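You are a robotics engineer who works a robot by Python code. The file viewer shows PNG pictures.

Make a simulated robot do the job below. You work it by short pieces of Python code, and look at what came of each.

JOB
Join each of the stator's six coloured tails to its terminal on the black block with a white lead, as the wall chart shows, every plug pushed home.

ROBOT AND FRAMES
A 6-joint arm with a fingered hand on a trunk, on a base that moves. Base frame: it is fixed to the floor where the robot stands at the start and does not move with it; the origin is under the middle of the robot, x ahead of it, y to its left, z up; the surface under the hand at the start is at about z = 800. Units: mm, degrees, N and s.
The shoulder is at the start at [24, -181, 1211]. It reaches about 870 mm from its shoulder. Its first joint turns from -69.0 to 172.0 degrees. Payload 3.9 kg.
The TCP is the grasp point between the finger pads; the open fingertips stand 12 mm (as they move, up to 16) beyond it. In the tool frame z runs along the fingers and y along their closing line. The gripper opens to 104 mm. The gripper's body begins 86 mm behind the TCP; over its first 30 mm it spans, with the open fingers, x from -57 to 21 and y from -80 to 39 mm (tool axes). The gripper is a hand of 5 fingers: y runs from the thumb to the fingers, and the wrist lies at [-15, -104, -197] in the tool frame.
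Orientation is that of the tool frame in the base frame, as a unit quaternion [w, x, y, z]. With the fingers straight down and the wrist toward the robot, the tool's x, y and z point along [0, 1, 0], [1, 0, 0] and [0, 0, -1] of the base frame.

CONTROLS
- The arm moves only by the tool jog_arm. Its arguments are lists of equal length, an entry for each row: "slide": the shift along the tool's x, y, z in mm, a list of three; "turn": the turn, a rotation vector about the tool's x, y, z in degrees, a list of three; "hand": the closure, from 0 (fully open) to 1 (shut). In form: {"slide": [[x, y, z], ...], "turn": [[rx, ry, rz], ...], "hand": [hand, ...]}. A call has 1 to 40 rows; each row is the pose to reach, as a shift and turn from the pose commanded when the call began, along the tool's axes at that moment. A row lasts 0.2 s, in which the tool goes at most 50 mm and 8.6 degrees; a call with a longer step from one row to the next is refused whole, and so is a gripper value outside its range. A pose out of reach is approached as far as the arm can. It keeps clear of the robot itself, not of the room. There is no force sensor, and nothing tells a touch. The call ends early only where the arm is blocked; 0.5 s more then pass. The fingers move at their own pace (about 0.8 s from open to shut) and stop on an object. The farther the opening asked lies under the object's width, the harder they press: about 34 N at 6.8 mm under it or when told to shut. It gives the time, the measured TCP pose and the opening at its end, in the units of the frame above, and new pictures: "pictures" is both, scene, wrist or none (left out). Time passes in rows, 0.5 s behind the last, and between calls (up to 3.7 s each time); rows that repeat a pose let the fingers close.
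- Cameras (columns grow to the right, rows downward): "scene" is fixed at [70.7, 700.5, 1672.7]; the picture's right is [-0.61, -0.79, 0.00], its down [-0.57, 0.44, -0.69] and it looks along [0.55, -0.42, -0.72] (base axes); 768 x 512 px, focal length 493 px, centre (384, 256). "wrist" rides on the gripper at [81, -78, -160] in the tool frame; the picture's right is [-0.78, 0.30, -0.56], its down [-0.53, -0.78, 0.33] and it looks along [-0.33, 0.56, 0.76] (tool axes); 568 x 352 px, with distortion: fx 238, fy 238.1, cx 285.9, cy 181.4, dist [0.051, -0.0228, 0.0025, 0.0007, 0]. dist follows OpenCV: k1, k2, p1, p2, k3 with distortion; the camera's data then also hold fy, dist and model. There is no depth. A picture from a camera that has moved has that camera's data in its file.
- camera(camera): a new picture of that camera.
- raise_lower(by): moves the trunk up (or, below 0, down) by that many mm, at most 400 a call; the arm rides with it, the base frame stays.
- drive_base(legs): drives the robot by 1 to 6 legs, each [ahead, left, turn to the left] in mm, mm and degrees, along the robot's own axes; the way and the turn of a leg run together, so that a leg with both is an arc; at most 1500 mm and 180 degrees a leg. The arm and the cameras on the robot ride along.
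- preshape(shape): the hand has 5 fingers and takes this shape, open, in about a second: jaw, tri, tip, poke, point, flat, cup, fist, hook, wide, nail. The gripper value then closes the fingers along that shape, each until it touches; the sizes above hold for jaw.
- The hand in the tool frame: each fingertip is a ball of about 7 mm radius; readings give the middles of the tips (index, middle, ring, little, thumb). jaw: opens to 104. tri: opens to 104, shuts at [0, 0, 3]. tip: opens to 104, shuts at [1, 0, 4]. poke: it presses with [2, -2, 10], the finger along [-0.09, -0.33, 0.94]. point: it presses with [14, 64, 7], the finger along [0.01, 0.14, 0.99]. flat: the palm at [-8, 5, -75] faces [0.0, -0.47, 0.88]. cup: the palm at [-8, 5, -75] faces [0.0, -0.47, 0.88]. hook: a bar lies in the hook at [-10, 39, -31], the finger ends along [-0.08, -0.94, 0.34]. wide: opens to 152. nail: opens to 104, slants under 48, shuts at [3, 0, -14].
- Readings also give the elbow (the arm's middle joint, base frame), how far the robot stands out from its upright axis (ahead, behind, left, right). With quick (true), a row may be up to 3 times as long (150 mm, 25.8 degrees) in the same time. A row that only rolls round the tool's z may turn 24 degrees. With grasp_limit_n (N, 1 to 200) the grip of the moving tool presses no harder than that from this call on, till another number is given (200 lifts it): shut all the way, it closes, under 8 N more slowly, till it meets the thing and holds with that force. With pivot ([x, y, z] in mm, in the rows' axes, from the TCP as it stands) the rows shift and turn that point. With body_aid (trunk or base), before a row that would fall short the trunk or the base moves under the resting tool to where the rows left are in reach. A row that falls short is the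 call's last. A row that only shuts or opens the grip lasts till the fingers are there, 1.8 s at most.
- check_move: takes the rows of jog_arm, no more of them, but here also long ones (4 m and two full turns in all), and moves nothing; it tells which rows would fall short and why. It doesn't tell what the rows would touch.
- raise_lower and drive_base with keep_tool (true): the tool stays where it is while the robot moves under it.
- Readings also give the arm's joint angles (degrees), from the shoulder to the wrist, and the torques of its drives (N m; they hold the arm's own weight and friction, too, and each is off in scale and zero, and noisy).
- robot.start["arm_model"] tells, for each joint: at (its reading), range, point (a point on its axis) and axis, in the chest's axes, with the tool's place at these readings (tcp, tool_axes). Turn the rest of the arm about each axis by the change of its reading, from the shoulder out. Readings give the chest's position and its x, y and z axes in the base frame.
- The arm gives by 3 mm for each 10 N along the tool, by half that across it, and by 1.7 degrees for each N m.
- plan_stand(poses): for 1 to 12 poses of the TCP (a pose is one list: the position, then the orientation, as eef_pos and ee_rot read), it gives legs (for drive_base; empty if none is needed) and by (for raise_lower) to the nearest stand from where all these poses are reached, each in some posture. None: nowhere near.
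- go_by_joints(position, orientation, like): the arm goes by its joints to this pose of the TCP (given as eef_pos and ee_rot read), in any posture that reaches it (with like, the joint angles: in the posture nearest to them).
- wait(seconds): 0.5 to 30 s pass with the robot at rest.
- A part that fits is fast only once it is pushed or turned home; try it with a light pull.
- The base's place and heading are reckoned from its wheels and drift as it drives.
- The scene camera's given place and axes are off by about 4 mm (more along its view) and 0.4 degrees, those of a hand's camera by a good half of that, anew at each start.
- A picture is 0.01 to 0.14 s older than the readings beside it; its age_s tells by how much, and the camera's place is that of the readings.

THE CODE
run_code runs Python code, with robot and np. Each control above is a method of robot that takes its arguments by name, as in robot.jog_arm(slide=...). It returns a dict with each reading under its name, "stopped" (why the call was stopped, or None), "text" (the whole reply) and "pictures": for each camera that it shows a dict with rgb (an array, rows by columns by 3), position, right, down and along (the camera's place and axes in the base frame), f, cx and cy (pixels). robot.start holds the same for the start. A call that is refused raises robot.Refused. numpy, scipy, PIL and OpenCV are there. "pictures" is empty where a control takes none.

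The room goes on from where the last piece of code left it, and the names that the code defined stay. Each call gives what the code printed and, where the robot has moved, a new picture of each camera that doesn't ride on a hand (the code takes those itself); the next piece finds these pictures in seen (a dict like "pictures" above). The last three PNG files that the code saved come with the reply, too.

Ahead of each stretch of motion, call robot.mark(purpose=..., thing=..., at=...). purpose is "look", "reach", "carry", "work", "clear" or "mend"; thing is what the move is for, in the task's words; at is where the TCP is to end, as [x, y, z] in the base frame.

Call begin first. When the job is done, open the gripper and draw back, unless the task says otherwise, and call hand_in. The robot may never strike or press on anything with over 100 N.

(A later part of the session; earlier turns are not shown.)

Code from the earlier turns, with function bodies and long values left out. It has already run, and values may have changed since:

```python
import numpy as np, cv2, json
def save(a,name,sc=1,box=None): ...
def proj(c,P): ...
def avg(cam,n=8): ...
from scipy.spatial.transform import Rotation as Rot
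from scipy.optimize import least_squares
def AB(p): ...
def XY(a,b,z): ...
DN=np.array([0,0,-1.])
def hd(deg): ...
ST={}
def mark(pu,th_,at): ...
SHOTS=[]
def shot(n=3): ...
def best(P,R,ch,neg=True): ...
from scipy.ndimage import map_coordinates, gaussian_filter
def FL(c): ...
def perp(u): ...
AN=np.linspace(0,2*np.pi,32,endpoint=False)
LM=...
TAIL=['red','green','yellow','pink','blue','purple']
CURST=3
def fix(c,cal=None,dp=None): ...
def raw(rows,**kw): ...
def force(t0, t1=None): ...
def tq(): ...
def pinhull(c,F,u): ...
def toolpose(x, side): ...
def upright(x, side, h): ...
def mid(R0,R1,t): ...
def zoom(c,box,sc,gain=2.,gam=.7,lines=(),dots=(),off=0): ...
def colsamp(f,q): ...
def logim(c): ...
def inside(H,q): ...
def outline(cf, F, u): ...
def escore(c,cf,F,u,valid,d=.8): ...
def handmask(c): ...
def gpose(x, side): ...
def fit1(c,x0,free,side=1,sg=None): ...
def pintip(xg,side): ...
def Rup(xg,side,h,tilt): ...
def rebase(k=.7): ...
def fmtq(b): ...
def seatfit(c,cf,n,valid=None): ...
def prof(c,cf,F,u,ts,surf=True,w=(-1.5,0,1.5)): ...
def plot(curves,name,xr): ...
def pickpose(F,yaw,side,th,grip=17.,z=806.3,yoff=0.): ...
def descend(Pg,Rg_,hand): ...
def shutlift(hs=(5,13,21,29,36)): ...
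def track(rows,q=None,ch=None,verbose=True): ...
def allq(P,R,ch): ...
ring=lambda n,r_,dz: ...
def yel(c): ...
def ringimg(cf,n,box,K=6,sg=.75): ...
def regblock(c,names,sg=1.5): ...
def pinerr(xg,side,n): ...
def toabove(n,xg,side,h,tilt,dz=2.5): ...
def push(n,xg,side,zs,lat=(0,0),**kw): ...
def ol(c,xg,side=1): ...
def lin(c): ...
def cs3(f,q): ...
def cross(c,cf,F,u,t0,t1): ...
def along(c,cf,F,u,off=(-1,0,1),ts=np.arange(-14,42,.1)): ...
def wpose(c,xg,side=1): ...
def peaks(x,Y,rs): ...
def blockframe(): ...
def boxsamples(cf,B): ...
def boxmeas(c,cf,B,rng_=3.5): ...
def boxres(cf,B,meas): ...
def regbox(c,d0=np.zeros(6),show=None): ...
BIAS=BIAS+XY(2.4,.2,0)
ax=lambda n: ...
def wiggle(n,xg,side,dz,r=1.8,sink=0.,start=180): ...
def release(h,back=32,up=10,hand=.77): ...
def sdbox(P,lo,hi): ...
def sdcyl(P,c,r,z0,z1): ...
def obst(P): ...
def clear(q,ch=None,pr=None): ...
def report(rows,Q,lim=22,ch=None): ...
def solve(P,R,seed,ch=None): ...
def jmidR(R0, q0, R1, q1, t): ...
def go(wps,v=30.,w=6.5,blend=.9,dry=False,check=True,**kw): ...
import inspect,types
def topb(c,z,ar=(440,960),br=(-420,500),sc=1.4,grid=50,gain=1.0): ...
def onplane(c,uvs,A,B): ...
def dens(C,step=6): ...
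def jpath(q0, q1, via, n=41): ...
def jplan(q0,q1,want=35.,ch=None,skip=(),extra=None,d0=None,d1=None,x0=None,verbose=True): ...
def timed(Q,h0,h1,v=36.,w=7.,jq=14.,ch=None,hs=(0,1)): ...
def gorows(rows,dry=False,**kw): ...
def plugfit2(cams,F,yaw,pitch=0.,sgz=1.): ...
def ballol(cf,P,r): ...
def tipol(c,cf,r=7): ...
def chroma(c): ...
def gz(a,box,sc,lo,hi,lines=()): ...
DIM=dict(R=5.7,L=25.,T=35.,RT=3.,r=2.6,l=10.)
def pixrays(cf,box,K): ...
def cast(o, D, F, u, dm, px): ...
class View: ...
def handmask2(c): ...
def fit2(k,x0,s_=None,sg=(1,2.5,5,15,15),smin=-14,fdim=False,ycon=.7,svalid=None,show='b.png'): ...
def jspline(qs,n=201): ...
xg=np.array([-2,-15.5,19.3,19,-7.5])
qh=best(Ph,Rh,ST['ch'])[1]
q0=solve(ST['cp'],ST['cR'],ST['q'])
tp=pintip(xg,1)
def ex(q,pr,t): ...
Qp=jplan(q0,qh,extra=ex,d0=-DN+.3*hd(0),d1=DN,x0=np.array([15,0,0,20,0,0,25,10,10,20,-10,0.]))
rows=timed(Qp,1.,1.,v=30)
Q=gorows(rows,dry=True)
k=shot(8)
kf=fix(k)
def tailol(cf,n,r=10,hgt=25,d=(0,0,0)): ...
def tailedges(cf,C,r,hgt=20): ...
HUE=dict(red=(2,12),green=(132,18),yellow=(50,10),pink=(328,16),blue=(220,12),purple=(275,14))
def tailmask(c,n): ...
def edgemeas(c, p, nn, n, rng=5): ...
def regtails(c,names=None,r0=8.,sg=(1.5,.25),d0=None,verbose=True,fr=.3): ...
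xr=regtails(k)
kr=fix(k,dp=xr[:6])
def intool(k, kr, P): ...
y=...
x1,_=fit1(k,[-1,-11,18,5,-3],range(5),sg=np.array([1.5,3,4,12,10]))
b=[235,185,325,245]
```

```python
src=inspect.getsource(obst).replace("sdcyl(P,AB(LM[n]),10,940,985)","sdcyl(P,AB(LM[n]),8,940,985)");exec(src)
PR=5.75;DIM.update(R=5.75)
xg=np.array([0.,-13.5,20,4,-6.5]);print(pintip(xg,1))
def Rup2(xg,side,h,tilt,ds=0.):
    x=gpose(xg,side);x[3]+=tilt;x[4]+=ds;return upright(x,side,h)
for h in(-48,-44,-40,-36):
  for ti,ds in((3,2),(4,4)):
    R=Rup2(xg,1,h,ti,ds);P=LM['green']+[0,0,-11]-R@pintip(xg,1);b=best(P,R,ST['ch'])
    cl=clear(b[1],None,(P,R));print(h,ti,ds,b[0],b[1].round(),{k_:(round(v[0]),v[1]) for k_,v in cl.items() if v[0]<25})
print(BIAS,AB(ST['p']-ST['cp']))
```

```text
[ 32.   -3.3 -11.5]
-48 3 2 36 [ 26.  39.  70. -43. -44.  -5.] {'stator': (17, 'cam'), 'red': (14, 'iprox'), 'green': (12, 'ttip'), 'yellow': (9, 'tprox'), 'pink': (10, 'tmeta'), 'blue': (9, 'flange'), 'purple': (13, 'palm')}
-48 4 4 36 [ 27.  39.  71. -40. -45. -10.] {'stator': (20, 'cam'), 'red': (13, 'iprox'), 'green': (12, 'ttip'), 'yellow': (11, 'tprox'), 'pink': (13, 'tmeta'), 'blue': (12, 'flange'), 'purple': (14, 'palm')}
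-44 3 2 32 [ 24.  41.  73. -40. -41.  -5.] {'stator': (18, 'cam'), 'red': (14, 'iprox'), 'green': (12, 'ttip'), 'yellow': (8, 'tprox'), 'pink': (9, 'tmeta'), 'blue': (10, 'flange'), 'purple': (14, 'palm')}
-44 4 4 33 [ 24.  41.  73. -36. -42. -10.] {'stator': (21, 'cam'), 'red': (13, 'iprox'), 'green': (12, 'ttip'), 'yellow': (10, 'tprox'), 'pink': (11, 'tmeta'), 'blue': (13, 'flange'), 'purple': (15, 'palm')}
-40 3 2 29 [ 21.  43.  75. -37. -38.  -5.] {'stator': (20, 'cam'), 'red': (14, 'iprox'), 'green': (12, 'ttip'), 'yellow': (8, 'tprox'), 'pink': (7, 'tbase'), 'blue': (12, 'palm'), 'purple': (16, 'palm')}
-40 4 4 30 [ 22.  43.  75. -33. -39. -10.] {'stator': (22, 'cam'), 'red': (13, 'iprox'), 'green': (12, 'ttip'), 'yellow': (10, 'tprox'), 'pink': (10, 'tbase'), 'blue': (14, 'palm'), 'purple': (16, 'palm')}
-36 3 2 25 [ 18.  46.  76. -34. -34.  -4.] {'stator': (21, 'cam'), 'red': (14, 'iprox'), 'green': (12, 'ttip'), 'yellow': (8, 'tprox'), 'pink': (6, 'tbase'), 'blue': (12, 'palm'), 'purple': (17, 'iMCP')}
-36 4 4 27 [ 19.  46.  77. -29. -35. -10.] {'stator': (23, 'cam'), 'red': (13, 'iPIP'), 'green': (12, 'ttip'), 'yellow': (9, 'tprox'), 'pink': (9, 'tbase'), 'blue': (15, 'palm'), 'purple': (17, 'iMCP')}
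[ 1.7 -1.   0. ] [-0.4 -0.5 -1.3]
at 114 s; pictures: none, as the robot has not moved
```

```python
BIAS=XY(.4,-1.1,.6);hG=-42
def toab(n,xg,side,h,tilt,ds,dz=4.,k_=.6):
    rebase(k_);Ri=Rup2(xg,side,h,tilt,ds);Pi=LM[n]-BIAS+[0,0,dz]-Ri@pintip(xg,side)
    go([(Pi+[0,0,9],Ri,1.,15),(Pi,None,1.,6)],w=4);e=pinerr(xg,side,n);print('pin',e);ST['t0']=tq();return e
mark('carry','white lead plug to the green tail',LM['green']+[0,0,20])
toab('green',xg,1,hG,3,3,4)
k=shot(8);kf=fix(k);xr=regtails(k,names=['green','red','purple','yellow','blue','pink']);kr=fix(k,dp=xr[:6]);print('green as seen',AB(intool(k,kr,LM['green'])))
save(zoom(k,[0,0,568,352],2,gain=1.5),'a.png')
b=[220,165,320,245]
save(np.hstack([zoom(k,b,9,gain=2.2),zoom(k,b,9,gain=2.2,lines=ol(k,xg)+tailol(kr,'green',8))]),'b.png')
```

```text
rows 8 err 0 maxstep 5.7 margin 61.0 body 48.9 7 min|q6| 41.0 minq4 76.0 end [ 23.2  42.4  75.8 -34.6 -41.  -10.4]
  near: {'pink': (22, 'tmeta', 7)}
t 116.0 stopped None pos [816.5, 258.0, 1019.0] AB [ 853.7   66.2 1019. ] gap 4.7 tips [4.3, 7.5, -14.5] [1.6, -13.0, -15.1] 
  q [22.9, 42.9, 0.0, 76.4, -34.3, -41.2, -10.4] tq [10.96, 13.04, 0.92, 5.39, -0.86, 0.63, 0.04] chest [-49.0, 163.3, 1193.3]
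  miss [ 0.7  0.3 -0. ] [-0.2 -0.2  0.1]
pin [0.8 0.1 3.9]
cam shift [ 1.5 -0.6  1.2] rot [-0.01, 0.43, 0.07] r 7.93
   green [(12, 0.3), (12, 0.0), (11, -1.2)]
   red []
   purple [(12, 0.2), (12, 0.2), (11, 0.6)]
   yellow [(2, 1.4)]
   blue [(12, -0.4), (12, -0.2), (11, -0.9)]
   pink [(12, -0.2), (12, -0.0), (11, 0.9)]
green as seen [839.3  74.6 985.2]
at 116 s; pictures: scene, a.png, b.png
```

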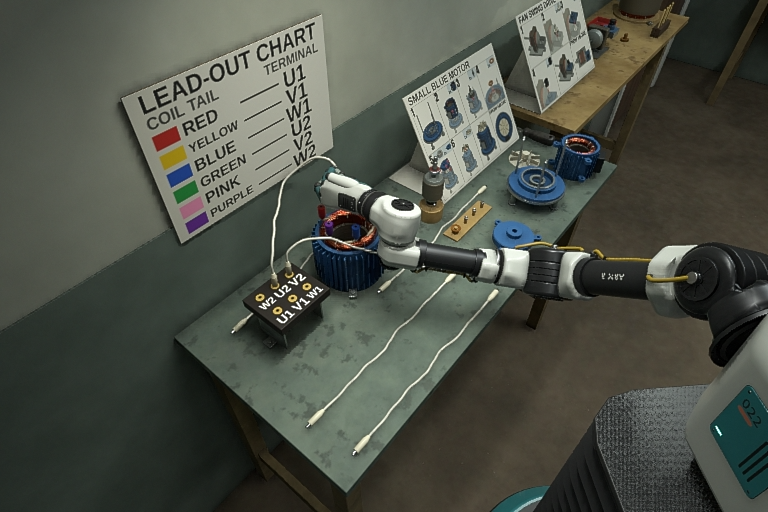

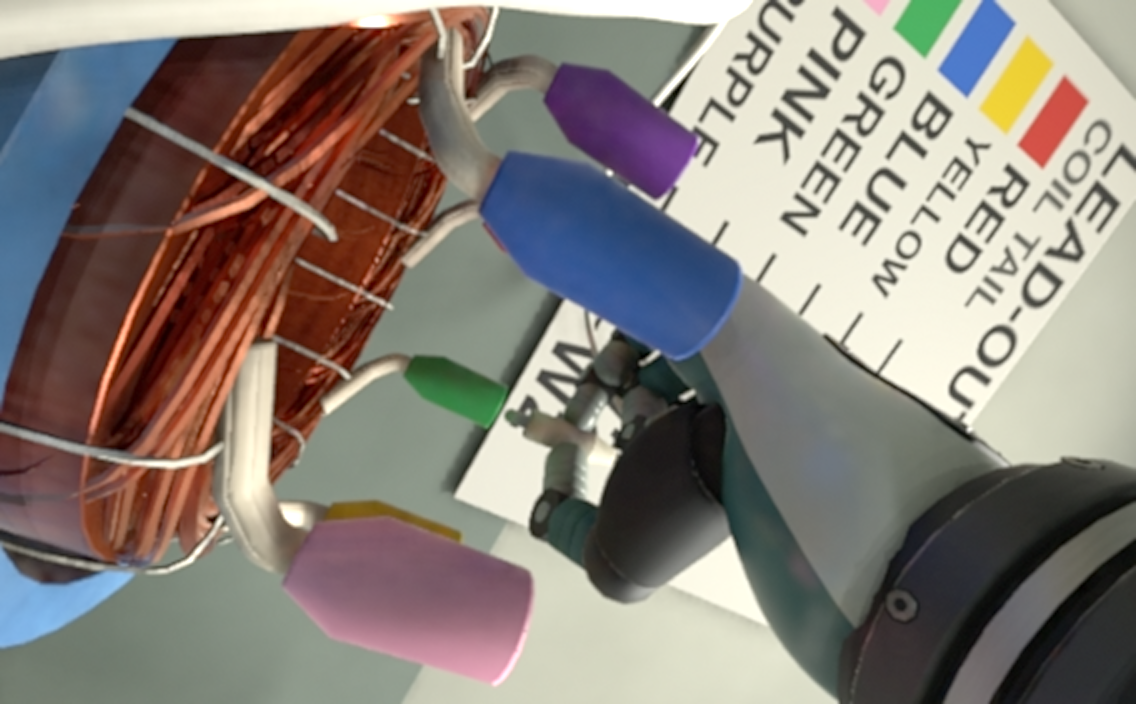

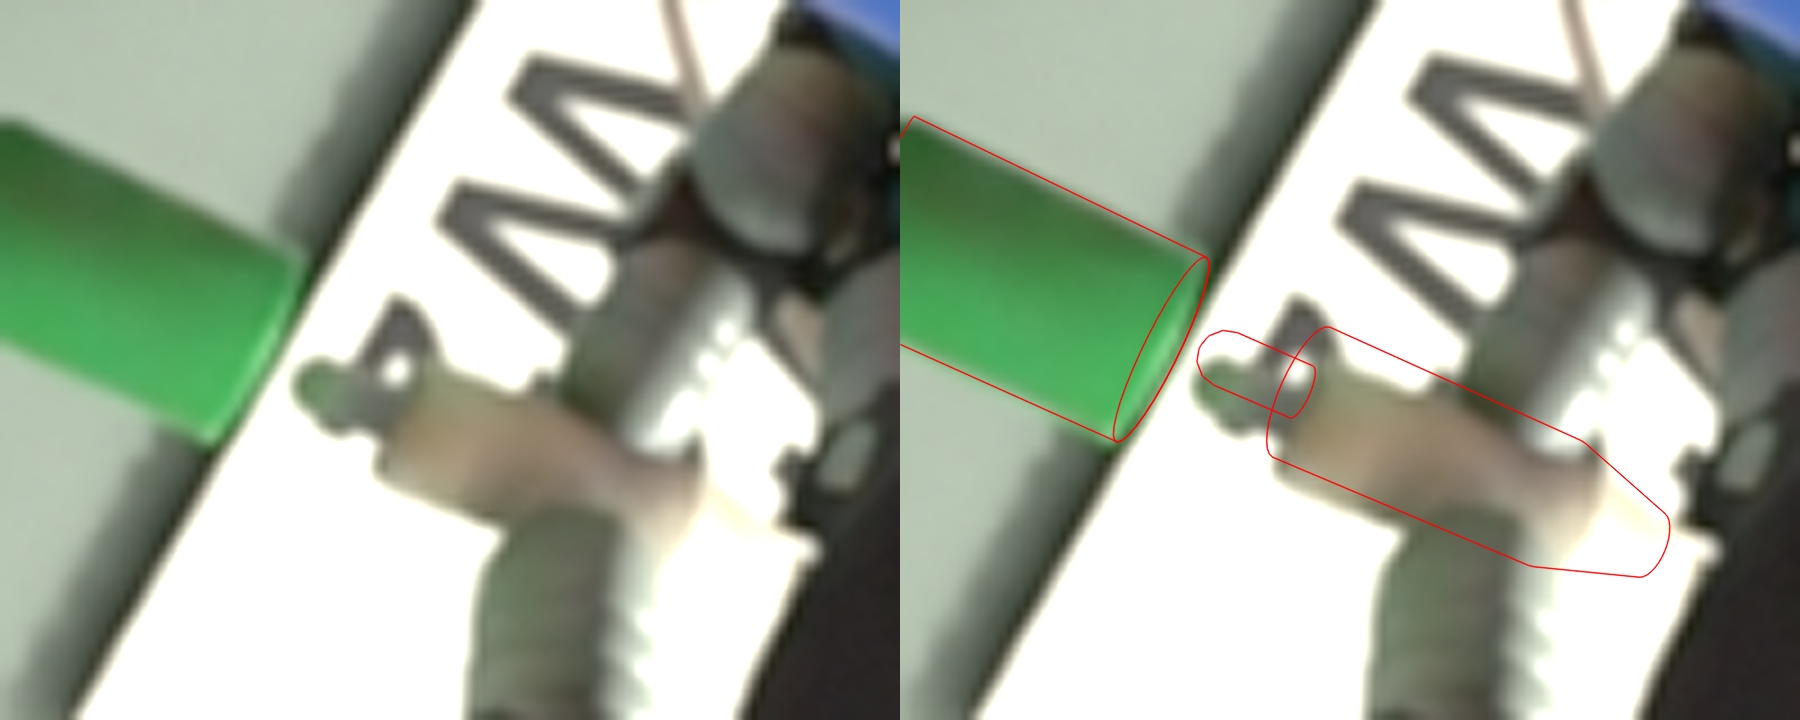

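```python
Ts=[]
for c in SHOTS:
    M=np.stack([c['right'],c['down'],c['along']],1);t=c['R'].T@(np.array(c['position'])-c['p']);Mr=Rot.from_matrix(c['R'].T@M);Ts.append((t,Mr))
tm=np.median([t for t,_ in Ts],0);Mm=Rot.concatenate([m for _,m in Ts]).mean();print(tm,Mm.as_matrix().T.round(3).tolist())
for c,(t,m) in zip(SHOTS,Ts):print(c['id'],(t-tm).round(2).tolist(),np.degrees((Mm.inv()*m).as_rotvec()).round(2).tolist(),proj(fix(c),c['p']+c['R']@np.array([32,-3.3,-11.5]))[0])
print(x1,pintip(x1,1),proj(kf,k['p']+k['R']@pintip(x1,1)))
```

```text
[  80.6  -77.8 -159.3] [[-0.776, 0.296, -0.557], [-0.535, -0.777, 0.332], [-0.334, 0.556, 0.761]]
0 [-0.02, -1.13, 0.31] [0.1, -0.21, 0.15] [248.4 202.8]
1 [-0.44, -1.99, 0.01] [-0.01, -0.05, -0.06] [253.5 201.3]
2 [0.45, 1.07, -0.89] [0.02, 0.04, -0.14] [252.  205.8]
3 [-2.2, -1.29, -0.3] [-0.05, 0.04, 0.04] [250.7 200.9]
4 [0.96, 0.03, 1.19] [0.02, -0.08, -0.06] [254.9 204.3]
5 [-0.65, 0.57, 1.34] [0.02, -0.05, 0.12] [252.8 203.9]
6 [-0.67, 0.55, 1.2] [0.02, -0.06, 0.12] [252.8 203.8]
7 [-1.03, 0.75, 0.17] [0.05, 0.07, 0.01] [251.  204.3]
8 [-0.7, 0.13, -0.47] [0.05, -0.05, -0.06] [251.8 204. ]
9 [-0.27, 0.66, 0.78] [-0.02, 0.06, -0.08] [252.4 204.1]
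10 [0.99, -0.05, 1.45] [-0.04, 0.05, 0.01] [254.7 203.9]
11 [1.04, -0.47, 1.64] [0.07, 0.18, -0.01] [254.5 203.9]
12 [0.6, -0.23, -0.75] [-0.07, 0.05, -0.04] [252.9 204.1]
13 [1.27, -0.75, 0.05] [-0.05, -0.01, 0.0] [254.7 203.7]
14 [-0.15, 0.83, -0.7] [-0.06, -0.0, 0.02] [251.8 204.8]
15 [0.72, 0.45, 0.32] [0.12, 0.19, 0.16] [252.9 205.5]
16 [-1.07, 0.13, -0.07] [0.05, -0.03, -0.11] [251.5 203.5]
17 [-0.86, -0.11, -0.91] [0.23, -0.13, -0.06] [251.8 204.5]
18 [0.34, -0.67, -0.83] [0.12, 0.03, 0.02] [252.9 204.2]
19 [0.11, 0.88, 0.81] [0.05, 0.0, 0.03] [253. 205.]
20 [1.85, -0.03, 0.8] [-0.09, 0.09, -0.08] [255.  204.5]
21 [0.55, 1.91, -1.05] [-0.06, -0.16, -0.06] [252.4 206.6]
22 [-1.12, 0.55, 0.72] [0.0, 0.16, 0.01] [251.  203.6]
23 [0.59, 0.38, 1.12] [-0.15, -0.08, 0.0] [254.4 203.8]
24 [0.59, 0.38, 1.12] [-0.15, -0.08, 0.0] [254.4 203.8]
25 [1.23, -0.59, -0.01] [-0.04, 0.06, -0.01] [254.3 204. ]
26 [-1.8, -0.39, -1.08] [-0.08, -0.05, -0.02] [250.5 202.3]
27 [-0.44, -0.48, -0.14] [0.01, 0.03, -0.01] [252.4 203.2]
28 [-0.37, -0.79, -0.12] [-0.03, 0.05, 0.04] [252.5 202.7]
29 [-0.37, -0.79, -0.12] [-0.03, 0.05, 0.04] [252.5 202.7]
30 [0.46, 1.11, -0.55] [0.1, -0.07, -0.06] [252.7 206.1]
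31 [0.02, -0.59, -0.54] [-0.09, -0.03, 0.06] [253.  203.2]
[  1.4 -11.5  19.3   4.4  -6.7] [31.3 -2.  -9.3] [[253.  202.9]]
at 116 s; pictures: none, as the robot has not moved
```

```python
tm=np.unique(np.array([t for t,_ in Ts]).round(2),axis=0).mean(0);Mm_=Mm.as_matrix();print(tm)
def rigid(c):
    M=Rot.from_matrix(np.stack([c['right'],c['down'],c['along']],1)).as_matrix();R=mid(c['R'],M@Mm_.T,.5);p=(c['p']+np.array(c['position'])-R@tm)/2
    o=dict(c);M=R@Mm_;o.update(p=p,R=R,position=p+R@tm,right=M[:,0],down=M[:,1],along=M[:,2],p_read=c['p']);return o
def shot(n=3):
    c=avg('wrist',n);c['p']=ST['p'].copy();c['R']=ST['R'].copy();c['tips']=ST['r']['fingertips'];c['st']=CURST;c['cp']=ST['cp'].copy();c=rigid(c);SHOTS.append(c);c['id']=len(SHOTS)-1;return c
k29,k30,k31=[rigid(SHOTS[i]) for i in(29,30,31)]
y=fit2(k29,[-2,-15,19,18,-7],None,show=None)
y=fit2(rigid(SHOTS[11]),[-2,-13,17,4,0],None,show=None)
for c in(k30,k31):
    x1,sc=fit1(c,[-1.3,-14,19.3,4,-6],range(5),sg=np.array([1.,1,3,4,3]));print(x1,pintip(x1,1),sc)
    xr=regtails(c,verbose=False);kr=fix(c,dp=xr[:6]);Gs=intool(c,kr,LM['green']);print('green as seen',AB(Gs),'tool',c['R'].T@(Gs-c['p']),'pin-green',AB(c['p']+c['R']@pintip(x1,1)-Gs))
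save(np.hstack([zoom(k30,b,9,gain=1.3,lines=ol(k30,x1)+tipol(k30,fix(k30))),zoom(k31,b,9,gain=1.3,lines=ol(k31,x1)+tailol(kr,'green',8))]),'b.png')
```

```text
[  80.6  -77.7 -159.2]
fit [-2.17, -18.86, 20.9, 20.31, -7.6, -0.0, 0.0, 0.0, 5.75, 9.3, 2.2] sd [0.5, 1.3, 0.4, 1.1, 0.6] cost 75.1 tip [31.1 -6.2 -8.5]
fit [-2.41, -15.09, 17.25, 2.8, -2.28, -0.0, 0.0, -0.0, 5.75, 9.3, 2.2] sd [0.5, 1.1, 0.5, 2.7, 1.6] cost 43.9 tip [ 29.5  -3.5 -13.8]
[ -1.3 -14.1  19.5   5.6  -6.7] [ 31.5  -4.7 -11.3] 68.43950667829837
green as seen [840.4  74.8 984.2] tool [59.9 -9.5  3. ] pin-green [-2.9  3.3 31.8]
[ -1.1 -13.6  19.3   5.9  -7.2] [ 31.2  -4.7 -10.7] 71.7656135463364
green as seen [839.8  74.8 985.2] tool [ 35.2  -4.7 -11.7] pin-green [ 0.9 -1.2  3.9]
at 116 s; pictures: b.png
```

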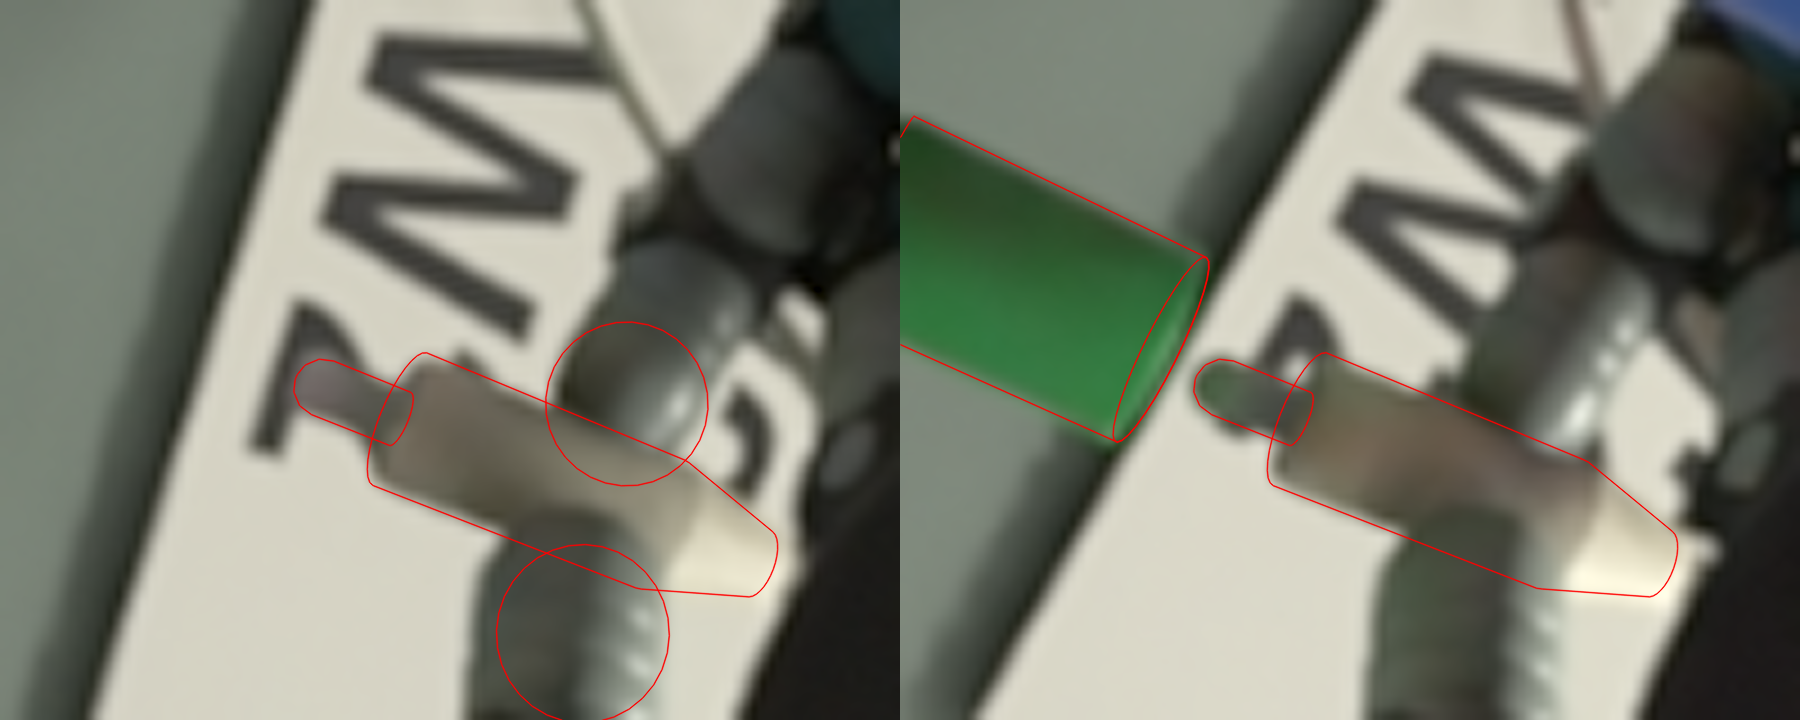

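```python
xg=x1.copy();BIAS=LM['green']-Gs+(k31['p']-ST['p']);print(AB(BIAS),pinerr(xg,1,'green'))
mark('work','white lead plug into the green tail',ST['p']+[0,0,-14])
push('green',xg,1,[1.5,3.5,5.5,7.5,9],lat=(-.8,1.0))
def look(n,xg,side=1,names=None,name='b.png',b=[220,165,320,245],gain=1.6):
    k=shot(5);xr=regtails(k,names=names,verbose=False);kr=fix(k,dp=xr[:6]);Gs=intool(k,kr,LM[n]);print(n,'in tool',k['R'].T@(Gs-k['p']),'pin-sock',AB(k['p']+k['R']@pintip(xg,side)-Gs),'seen',AB(Gs))
    save(np.hstack([zoom(k,b,9,gain=gain),zoom(k,b,9,gain=gain,lines=ol(k,xg,side)+tailol(kr,n,8))]),name);return k
k=look('green',xg)
```

```text
[ 0.8 -0.7 -0.1] [ 0.9 -1.2  3.9]
t 117.5 stopped None pos [814.2, 259.2, 1014.1] AB [ 851.8   67.9 1014.1] gap 4.4 tips [4.3, 7.5, -14.5] [2.3, -12.3, -15.1] 
  q [22.6, 42.4, 0.0, 75.7, -35.8, -40.5, -8.9] tq [7.55, 11.56, 0.74, 4.02, 0.19, 0.07, 0.2] chest [-49.4, 163.4, 1193.9]
  miss [-0.6  0.7  4.1] [-0.  -0.3  0.2]
pin [-1.   0.5 -1. ] F [1.3 0.9 5.2]
green in tool [ 29.9  -5.  -10.1] pin-sock [-0.3  0.7 -1.2] seen [840.   74.6 984.6]
at 118 s; pictures: scene, b.png
```

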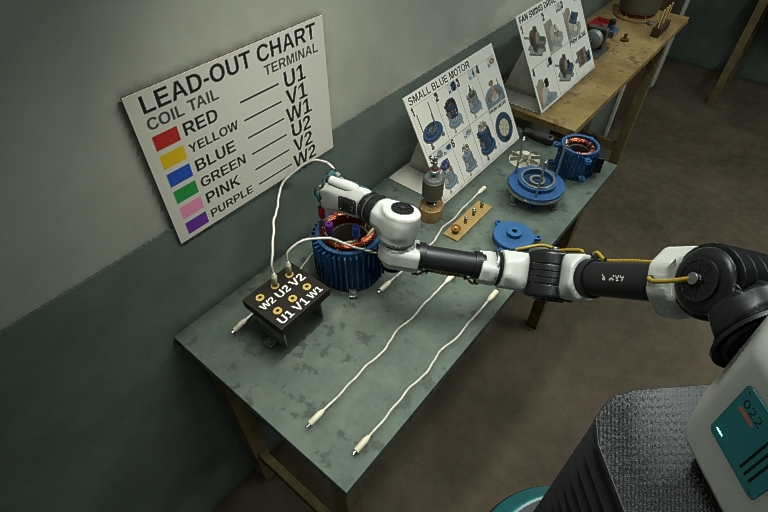

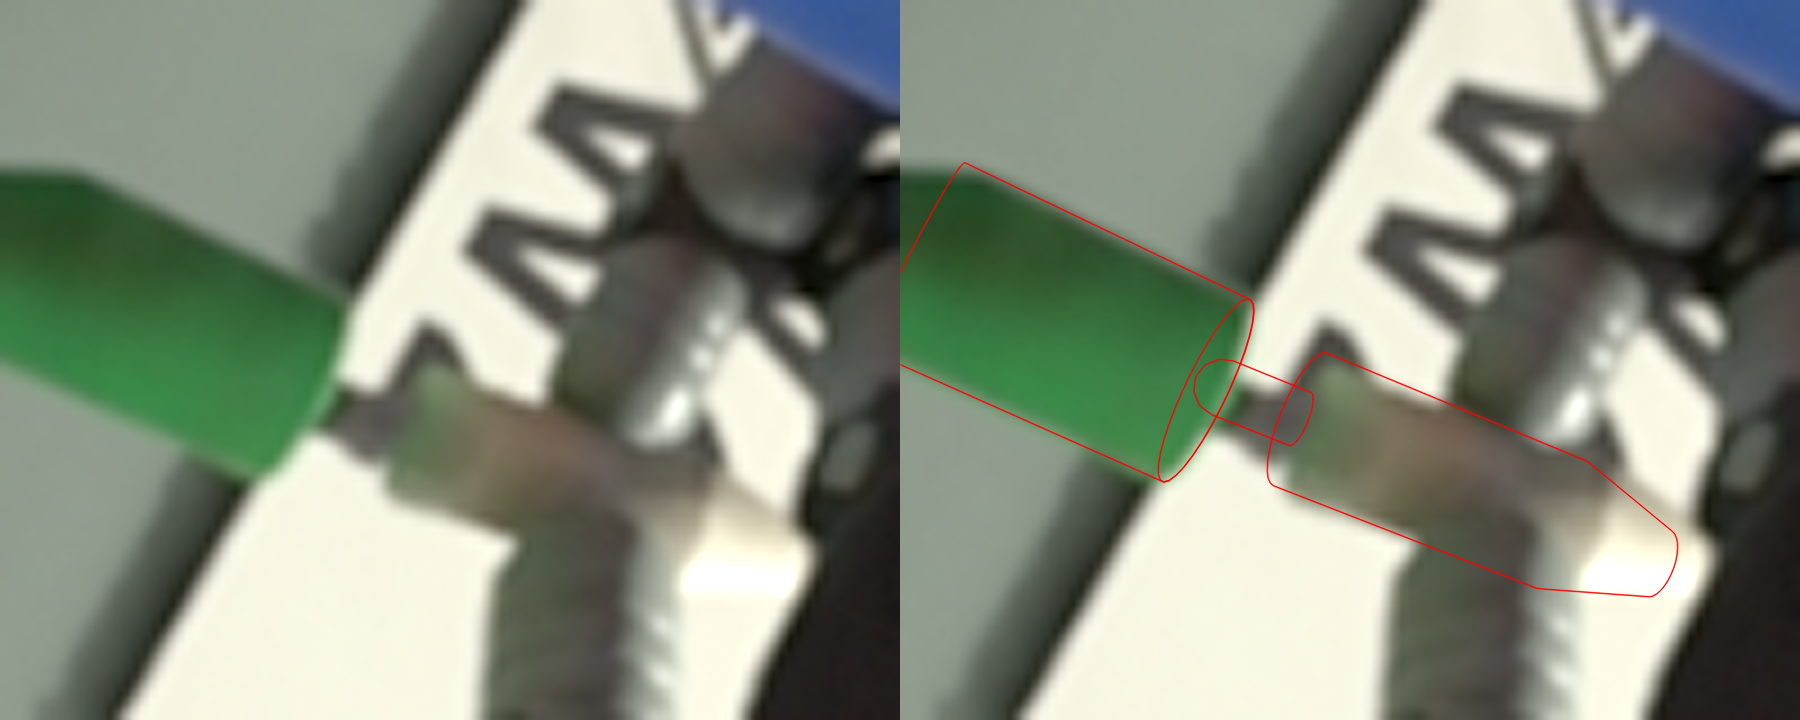

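```python
k32=k;b=[245,190,320,240]
def ringsol(c,xg):
    F,u=wpose(c,xg);a,b_=perp(u);cir=np.cos(AN)[:,None]*a+np.sin(AN)[:,None]*b_;cf=fix(c);return [proj(cf,F+PR*cir),proj(cf,F-25*u+PR*cir),proj(cf,F-35*u+3*cir),pinhull(cf,F,u)]
xa,_=fit1(k31,[-1.1,-13.6,19,17,-1],[0,2,4]);print(xa,_,pintip(xa,1))
Z=lambda c,L=(),g_=1.3:zoom(c,b,11,gain=g_,lines=L)
save(np.vstack([np.hstack([Z(k29,g_=1.05),Z(k29,ringsol(k29,[-2.17,-18.86,20.9,20.31,-7.6]),1.05)]),np.hstack([Z(k30),Z(k31)]),np.hstack([Z(k30,ringsol(k30,xg)),Z(k30,ringsol(k30,xa))])]),'a.png')
```

```text
[ -1.2 -13.6  18.8  17.   -2.1] 71.96475 [29.8 -2.2 -5.4]
at 118 s; pictures: a.png
```

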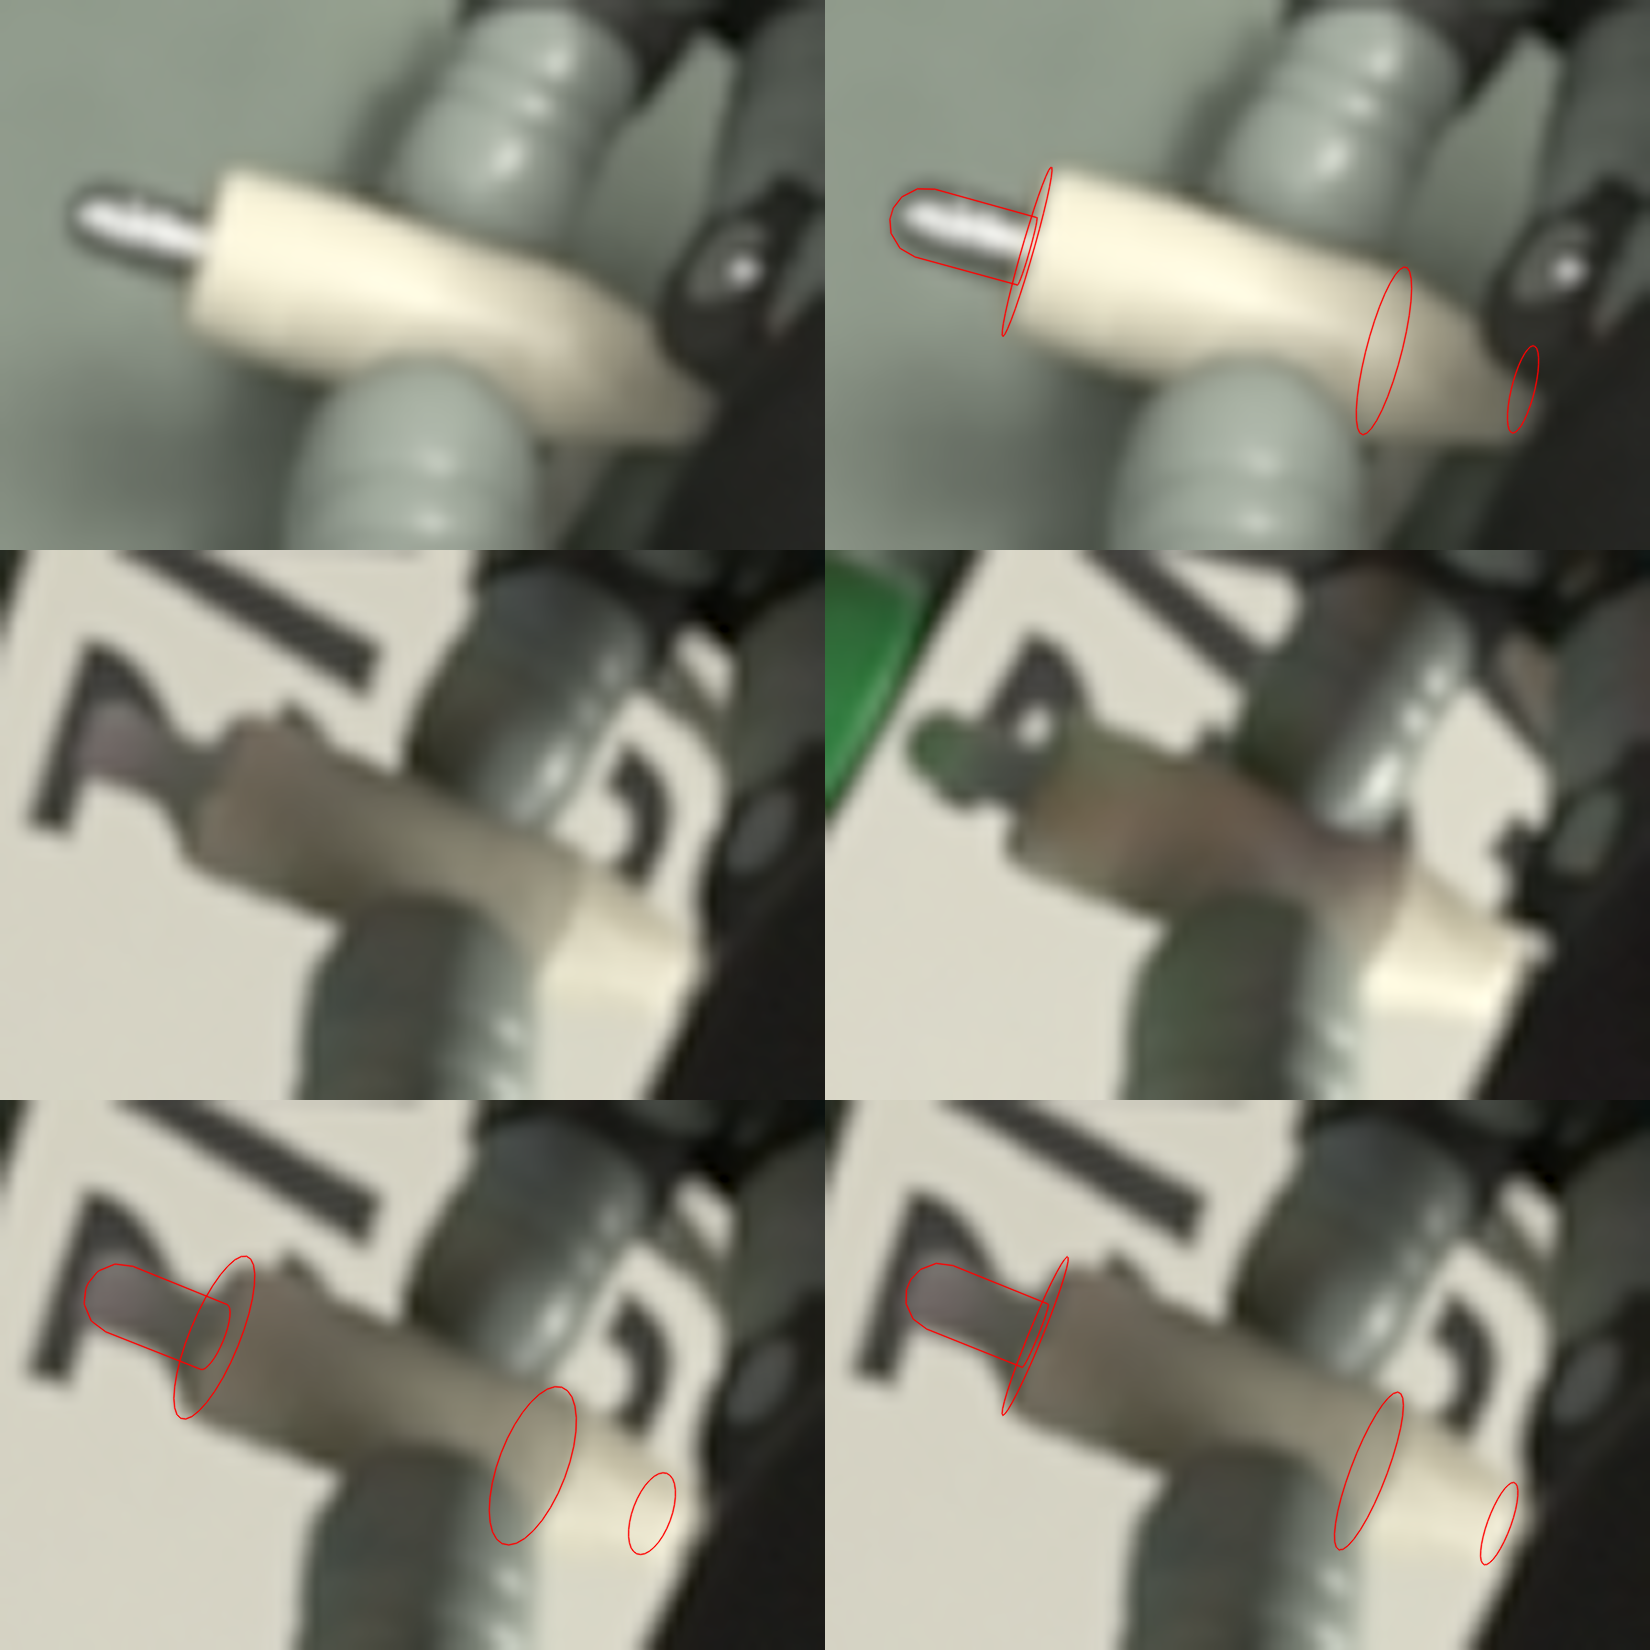

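```python
xb,_=fit1(k31,[-1.1,-13.6,19,14,-3],[0,2,4]);print(xb,pintip(xb,1));xg=xb
mark('mend','white lead plug into the green tail',ST['p']+[-3,0,-10])
Ri=Rup2(xg,1,hG,-2,0);Pi=LM['green']-BIAS-Ri@pintip(xg,1)
p1=ST['cp'].copy();R1=ST['cR'].copy();offs=-np.array([.4,.2,0])
raw([(p1+[0,0,4],R1,1.),((p1+Pi)/2+[0,0,5.5],mid(R1,Ri,.5),1.),(Pi+offs+[0,0,2.5],Ri,1.),(Pi+offs+[0,0,1.5],Ri,1.),(Pi+offs+[0,0,-.5],Ri,1.),(Pi+offs+[0,0,-2.5],Ri,1.),(Pi+offs+[0,0,-4.5],Ri,1.)])
print(pinerr(xg,1,'green'),force(ST['t0']))
k=look('green',xg)
```

```text
[ -1.2 -13.6  18.7  14.   -3.4] [30.2 -2.9 -6.8]
t 119.5 stopped None pos [814.1, 258.2, 1011.2] AB [ 851.4   67.  1011.2] gap 3.8 tips [4.3, 6.3, -12.9] [2.3, -12.3, -15.1] 
  q [23.1, 43.1, 0.0, 78.5, -27.1, -44.2, -13.5] tq [8.78, 11.56, 0.43, 4.24, -0.39, 0.46, 0.07] chest [-49.1, 163.0, 1193.9]
  miss [1.2 0.4 2.3] [-0.1 -0.2  0.2]
[ 0.9 -0.1 -2.2] [ 0.4 -0.1  3. ]
green in tool [28.  -2.7 -7.1] pin-sock [-0.1  0.1 -2.2] seen [840.6  74.5 985.3]
at 119 s; pictures: scene, b.png
```

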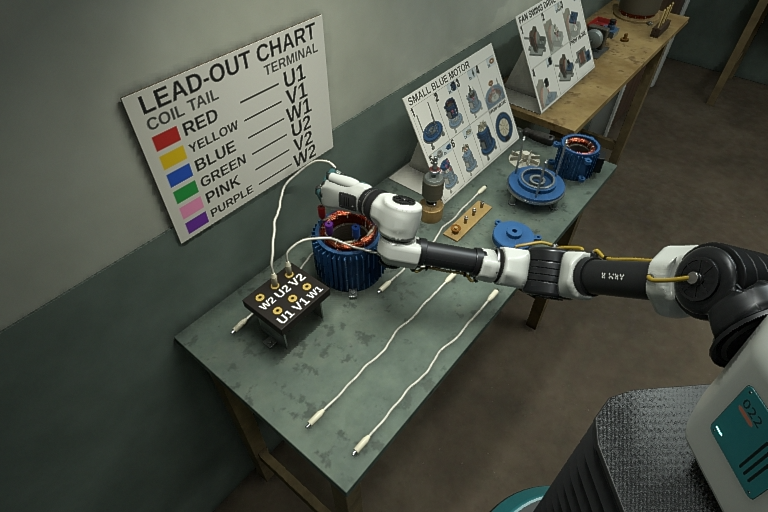

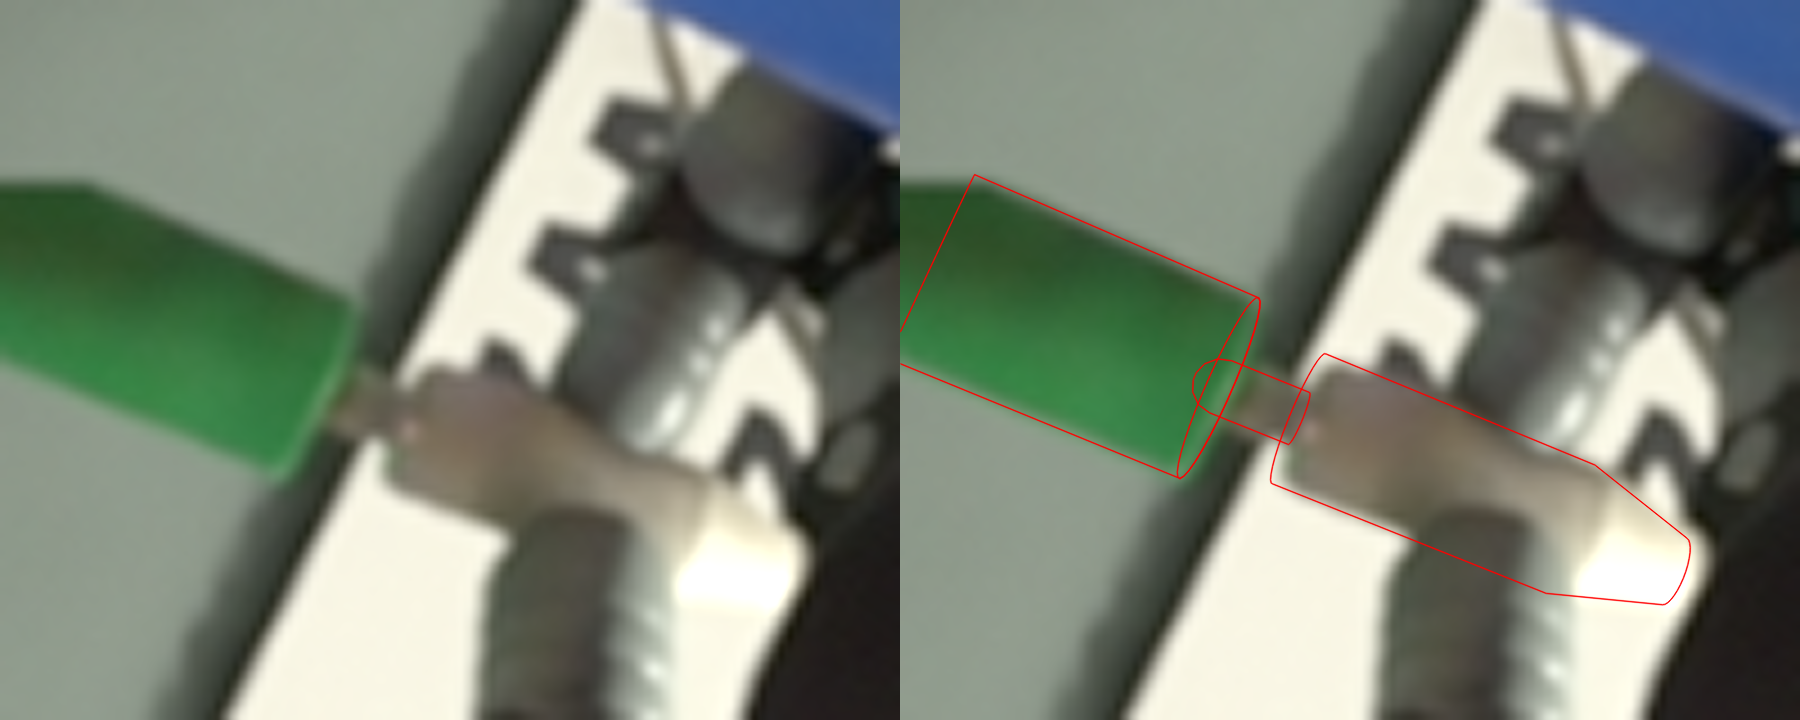

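```python
mark('work','white lead plug into the green tail',ST['p']+[0,0,-9])
push('green',xg,1,[1.5,3,4],lat=(0,0))
k=look('green',xg)
```

```text
t 120.5 stopped None pos [812.6, 257.5, 1007.5] AB [ 849.8   66.6 1007.5] gap 3.9 tips [4.0, 6.5, -13.0] [2.4, -11.1, -16.8] 
  q [22.7, 43.1, 0.0, 78.3, -27.6, -43.8, -12.8] tq [6.65, 10.84, 0.69, 3.11, 0.25, 0.13, 0.25] chest [-49.7, 163.0, 1193.9]
  miss [-0.3 -0.3  2.6] [-0.1 -0.3  0.2]
pin [-0.7 -0.5 -5.9] F [-0.   0.5  6.3]
green in tool [25.4 -1.9 -7.1] pin-sock [-1.  -0.1 -4.8] seen [840.1  74.3 984.1]
at 121 s; pictures: scene, b.png
```

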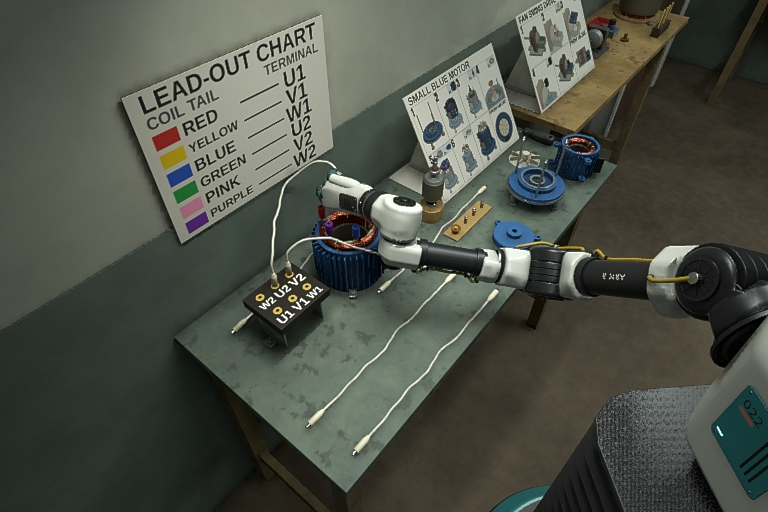

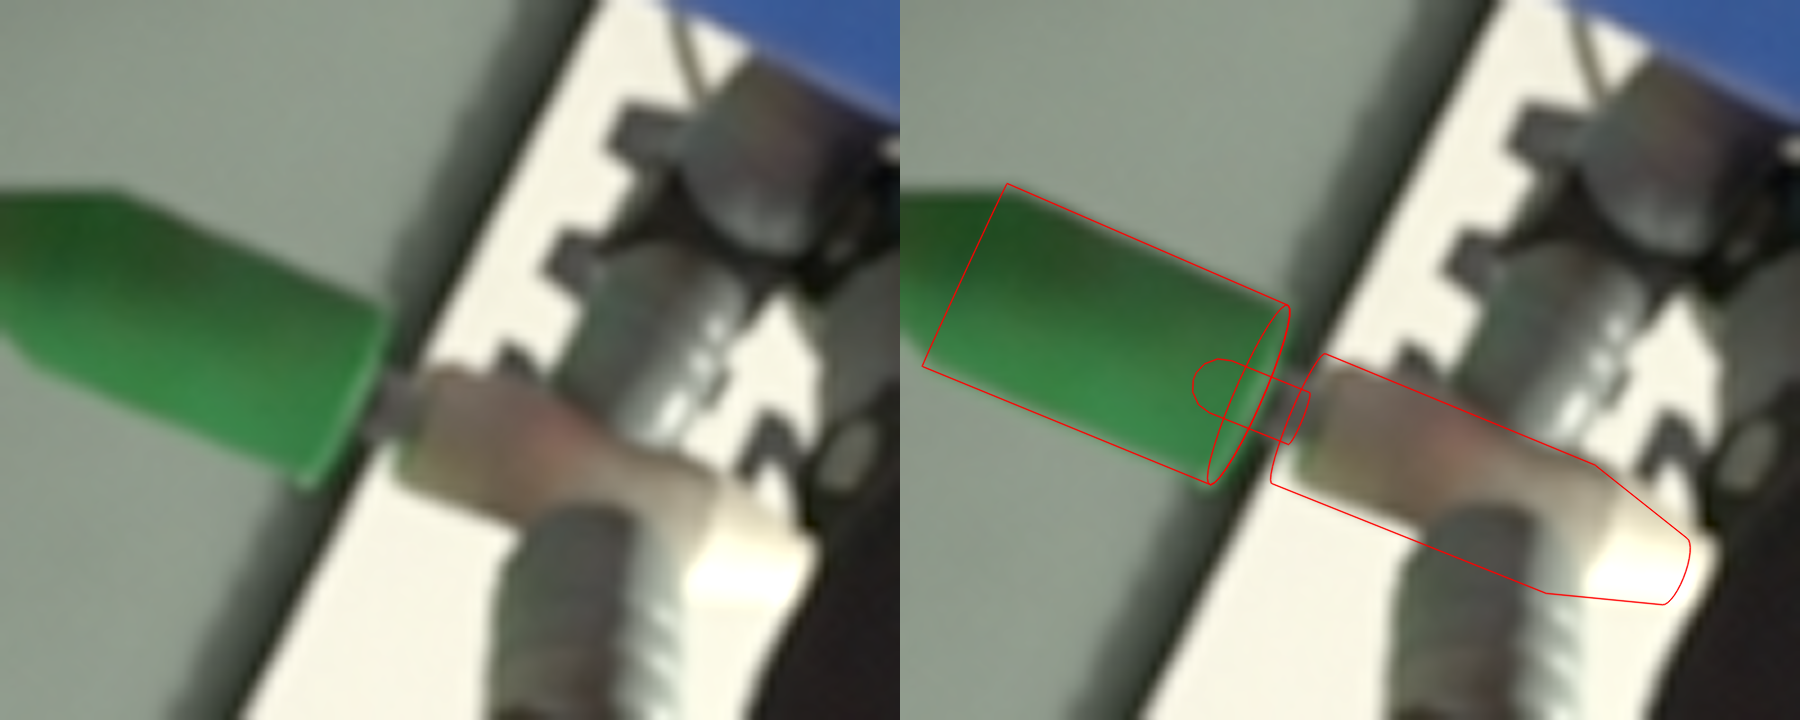

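```python
def press(n,xg,side,zs,fw,**kw):
    p1=ST['cp'].copy();raw([(p1+[0,0,-z]+XY(fw[0],fw[1],0)*z,None,1.) for z in zs],**kw);e=pinerr(xg,side,n);f=force(ST['t0']);print('pin',e,'F',f);return e,f
press('green',xg,1,[2,4,6,8,9],(.22,0))
k=look('green',xg)
```

```text
t 121.7 stopped None pos [813.5, 257.7, 1005.8] AB [ 850.7   66.6 1005.8] gap 3.7 tips [4.0, 6.5, -13.0] [-0.1, -11.8, -16.3] 
  q [23.1, 42.6, 0.0, 76.8, -28.8, -42.5, -11.9] tq [4.41, 6.88, 0.61, 0.71, 1.52, -0.26, 0.37] chest [-51.4, 162.6, 1192.0]
  miss [-1.4 -0.6  9.9] [-0.1 -0.5  0.3]
pin [ 0.3 -0.5 -7.7] F [-0.8 -0.3 13. ]
green in tool [21.8 -3.1 -8.9] pin-sock [ 0.8  0.3 -8.5] seen [840.2  73.8 985.6]
at 122 s; pictures: scene, b.png
```

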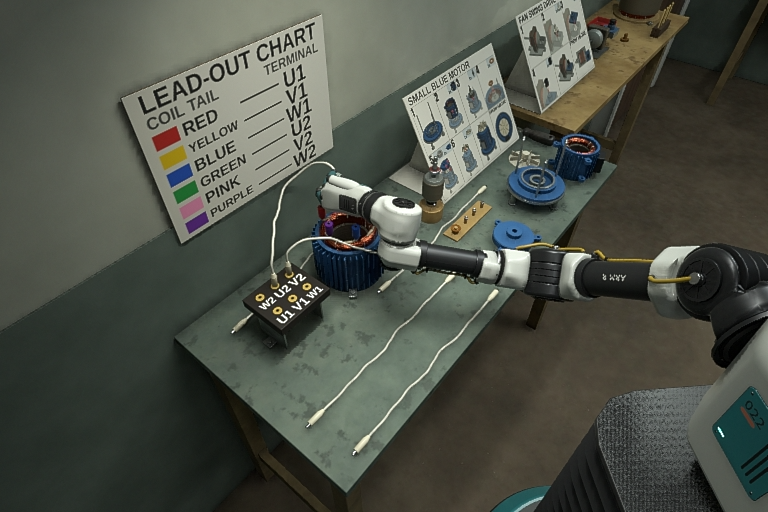

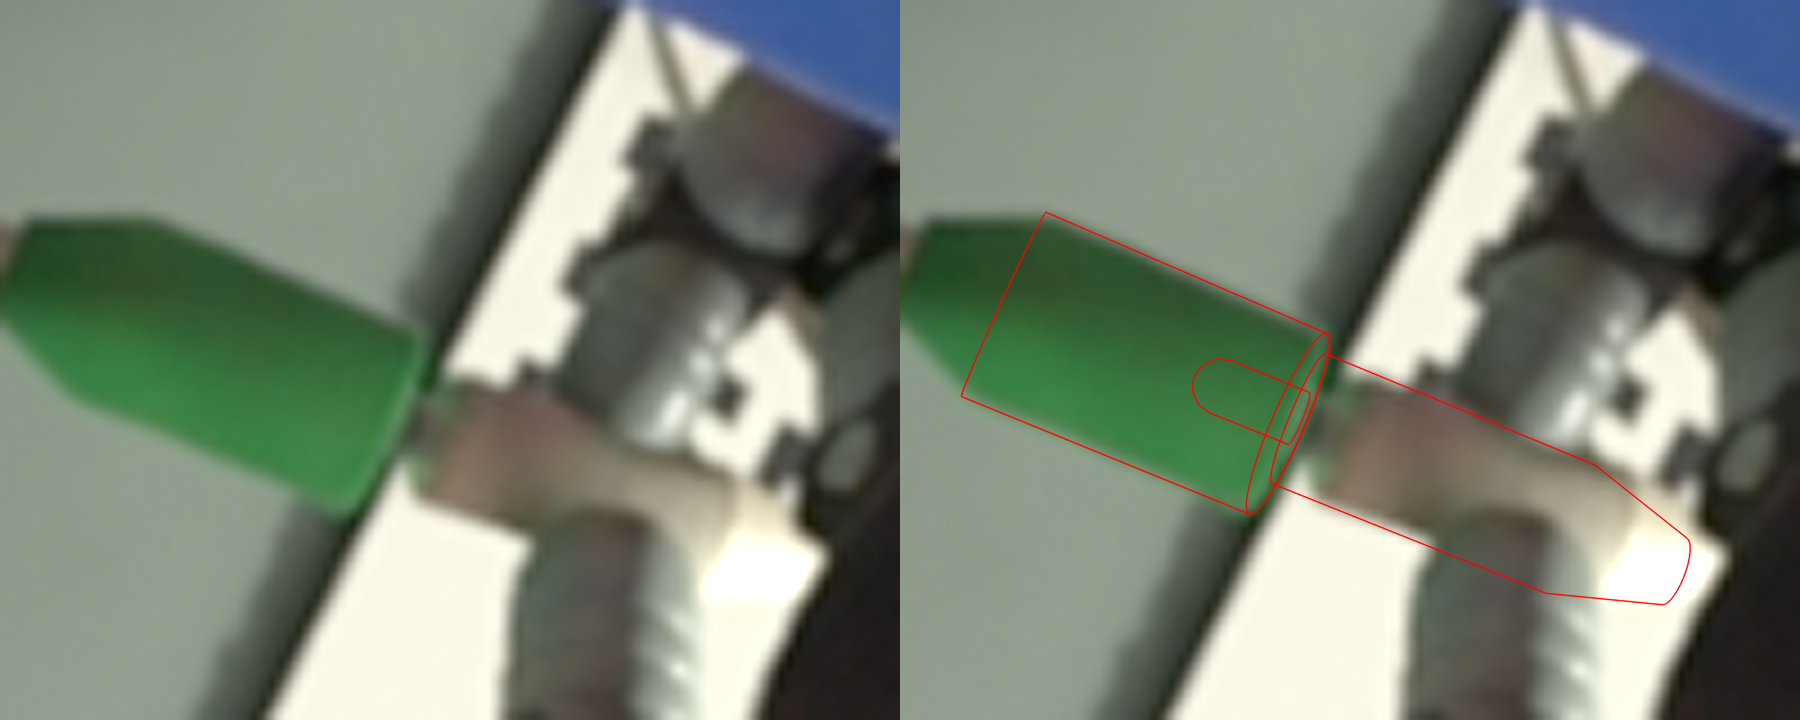

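```python
wiggle('green',xg,1,0,r=1.8,sink=2.0,start=0)
k=look('green',xg)
```

```text
t 123.7 stopped None pos [813.9, 256.6, 1001.5] AB [ 850.9   65.5 1001.5] gap 4.2 tips [4.7, 6.4, -14.4] [2.1, -12.9, -16.2] 
  q [22.9, 42.6, 0.0, 76.4, -28.9, -42.2, -11.7] tq [4.49, 8.65, 0.58, 1.14, 1.5, -0.1, 0.45] chest [-51.7, 161.6, 1192.6]
  miss [-1.  -1.7  7.6] [-0.1 -0.4  0.2]
pin [  0.4  -1.7 -12. ] F [-3.4  0.3 12.1]
green in tool [19.7 -1.8 -9.9] pin-sock [  0.4  -0.9 -10.9] seen [841.1  74.2 984. ]
at 124 s; pictures: scene, b.png
```

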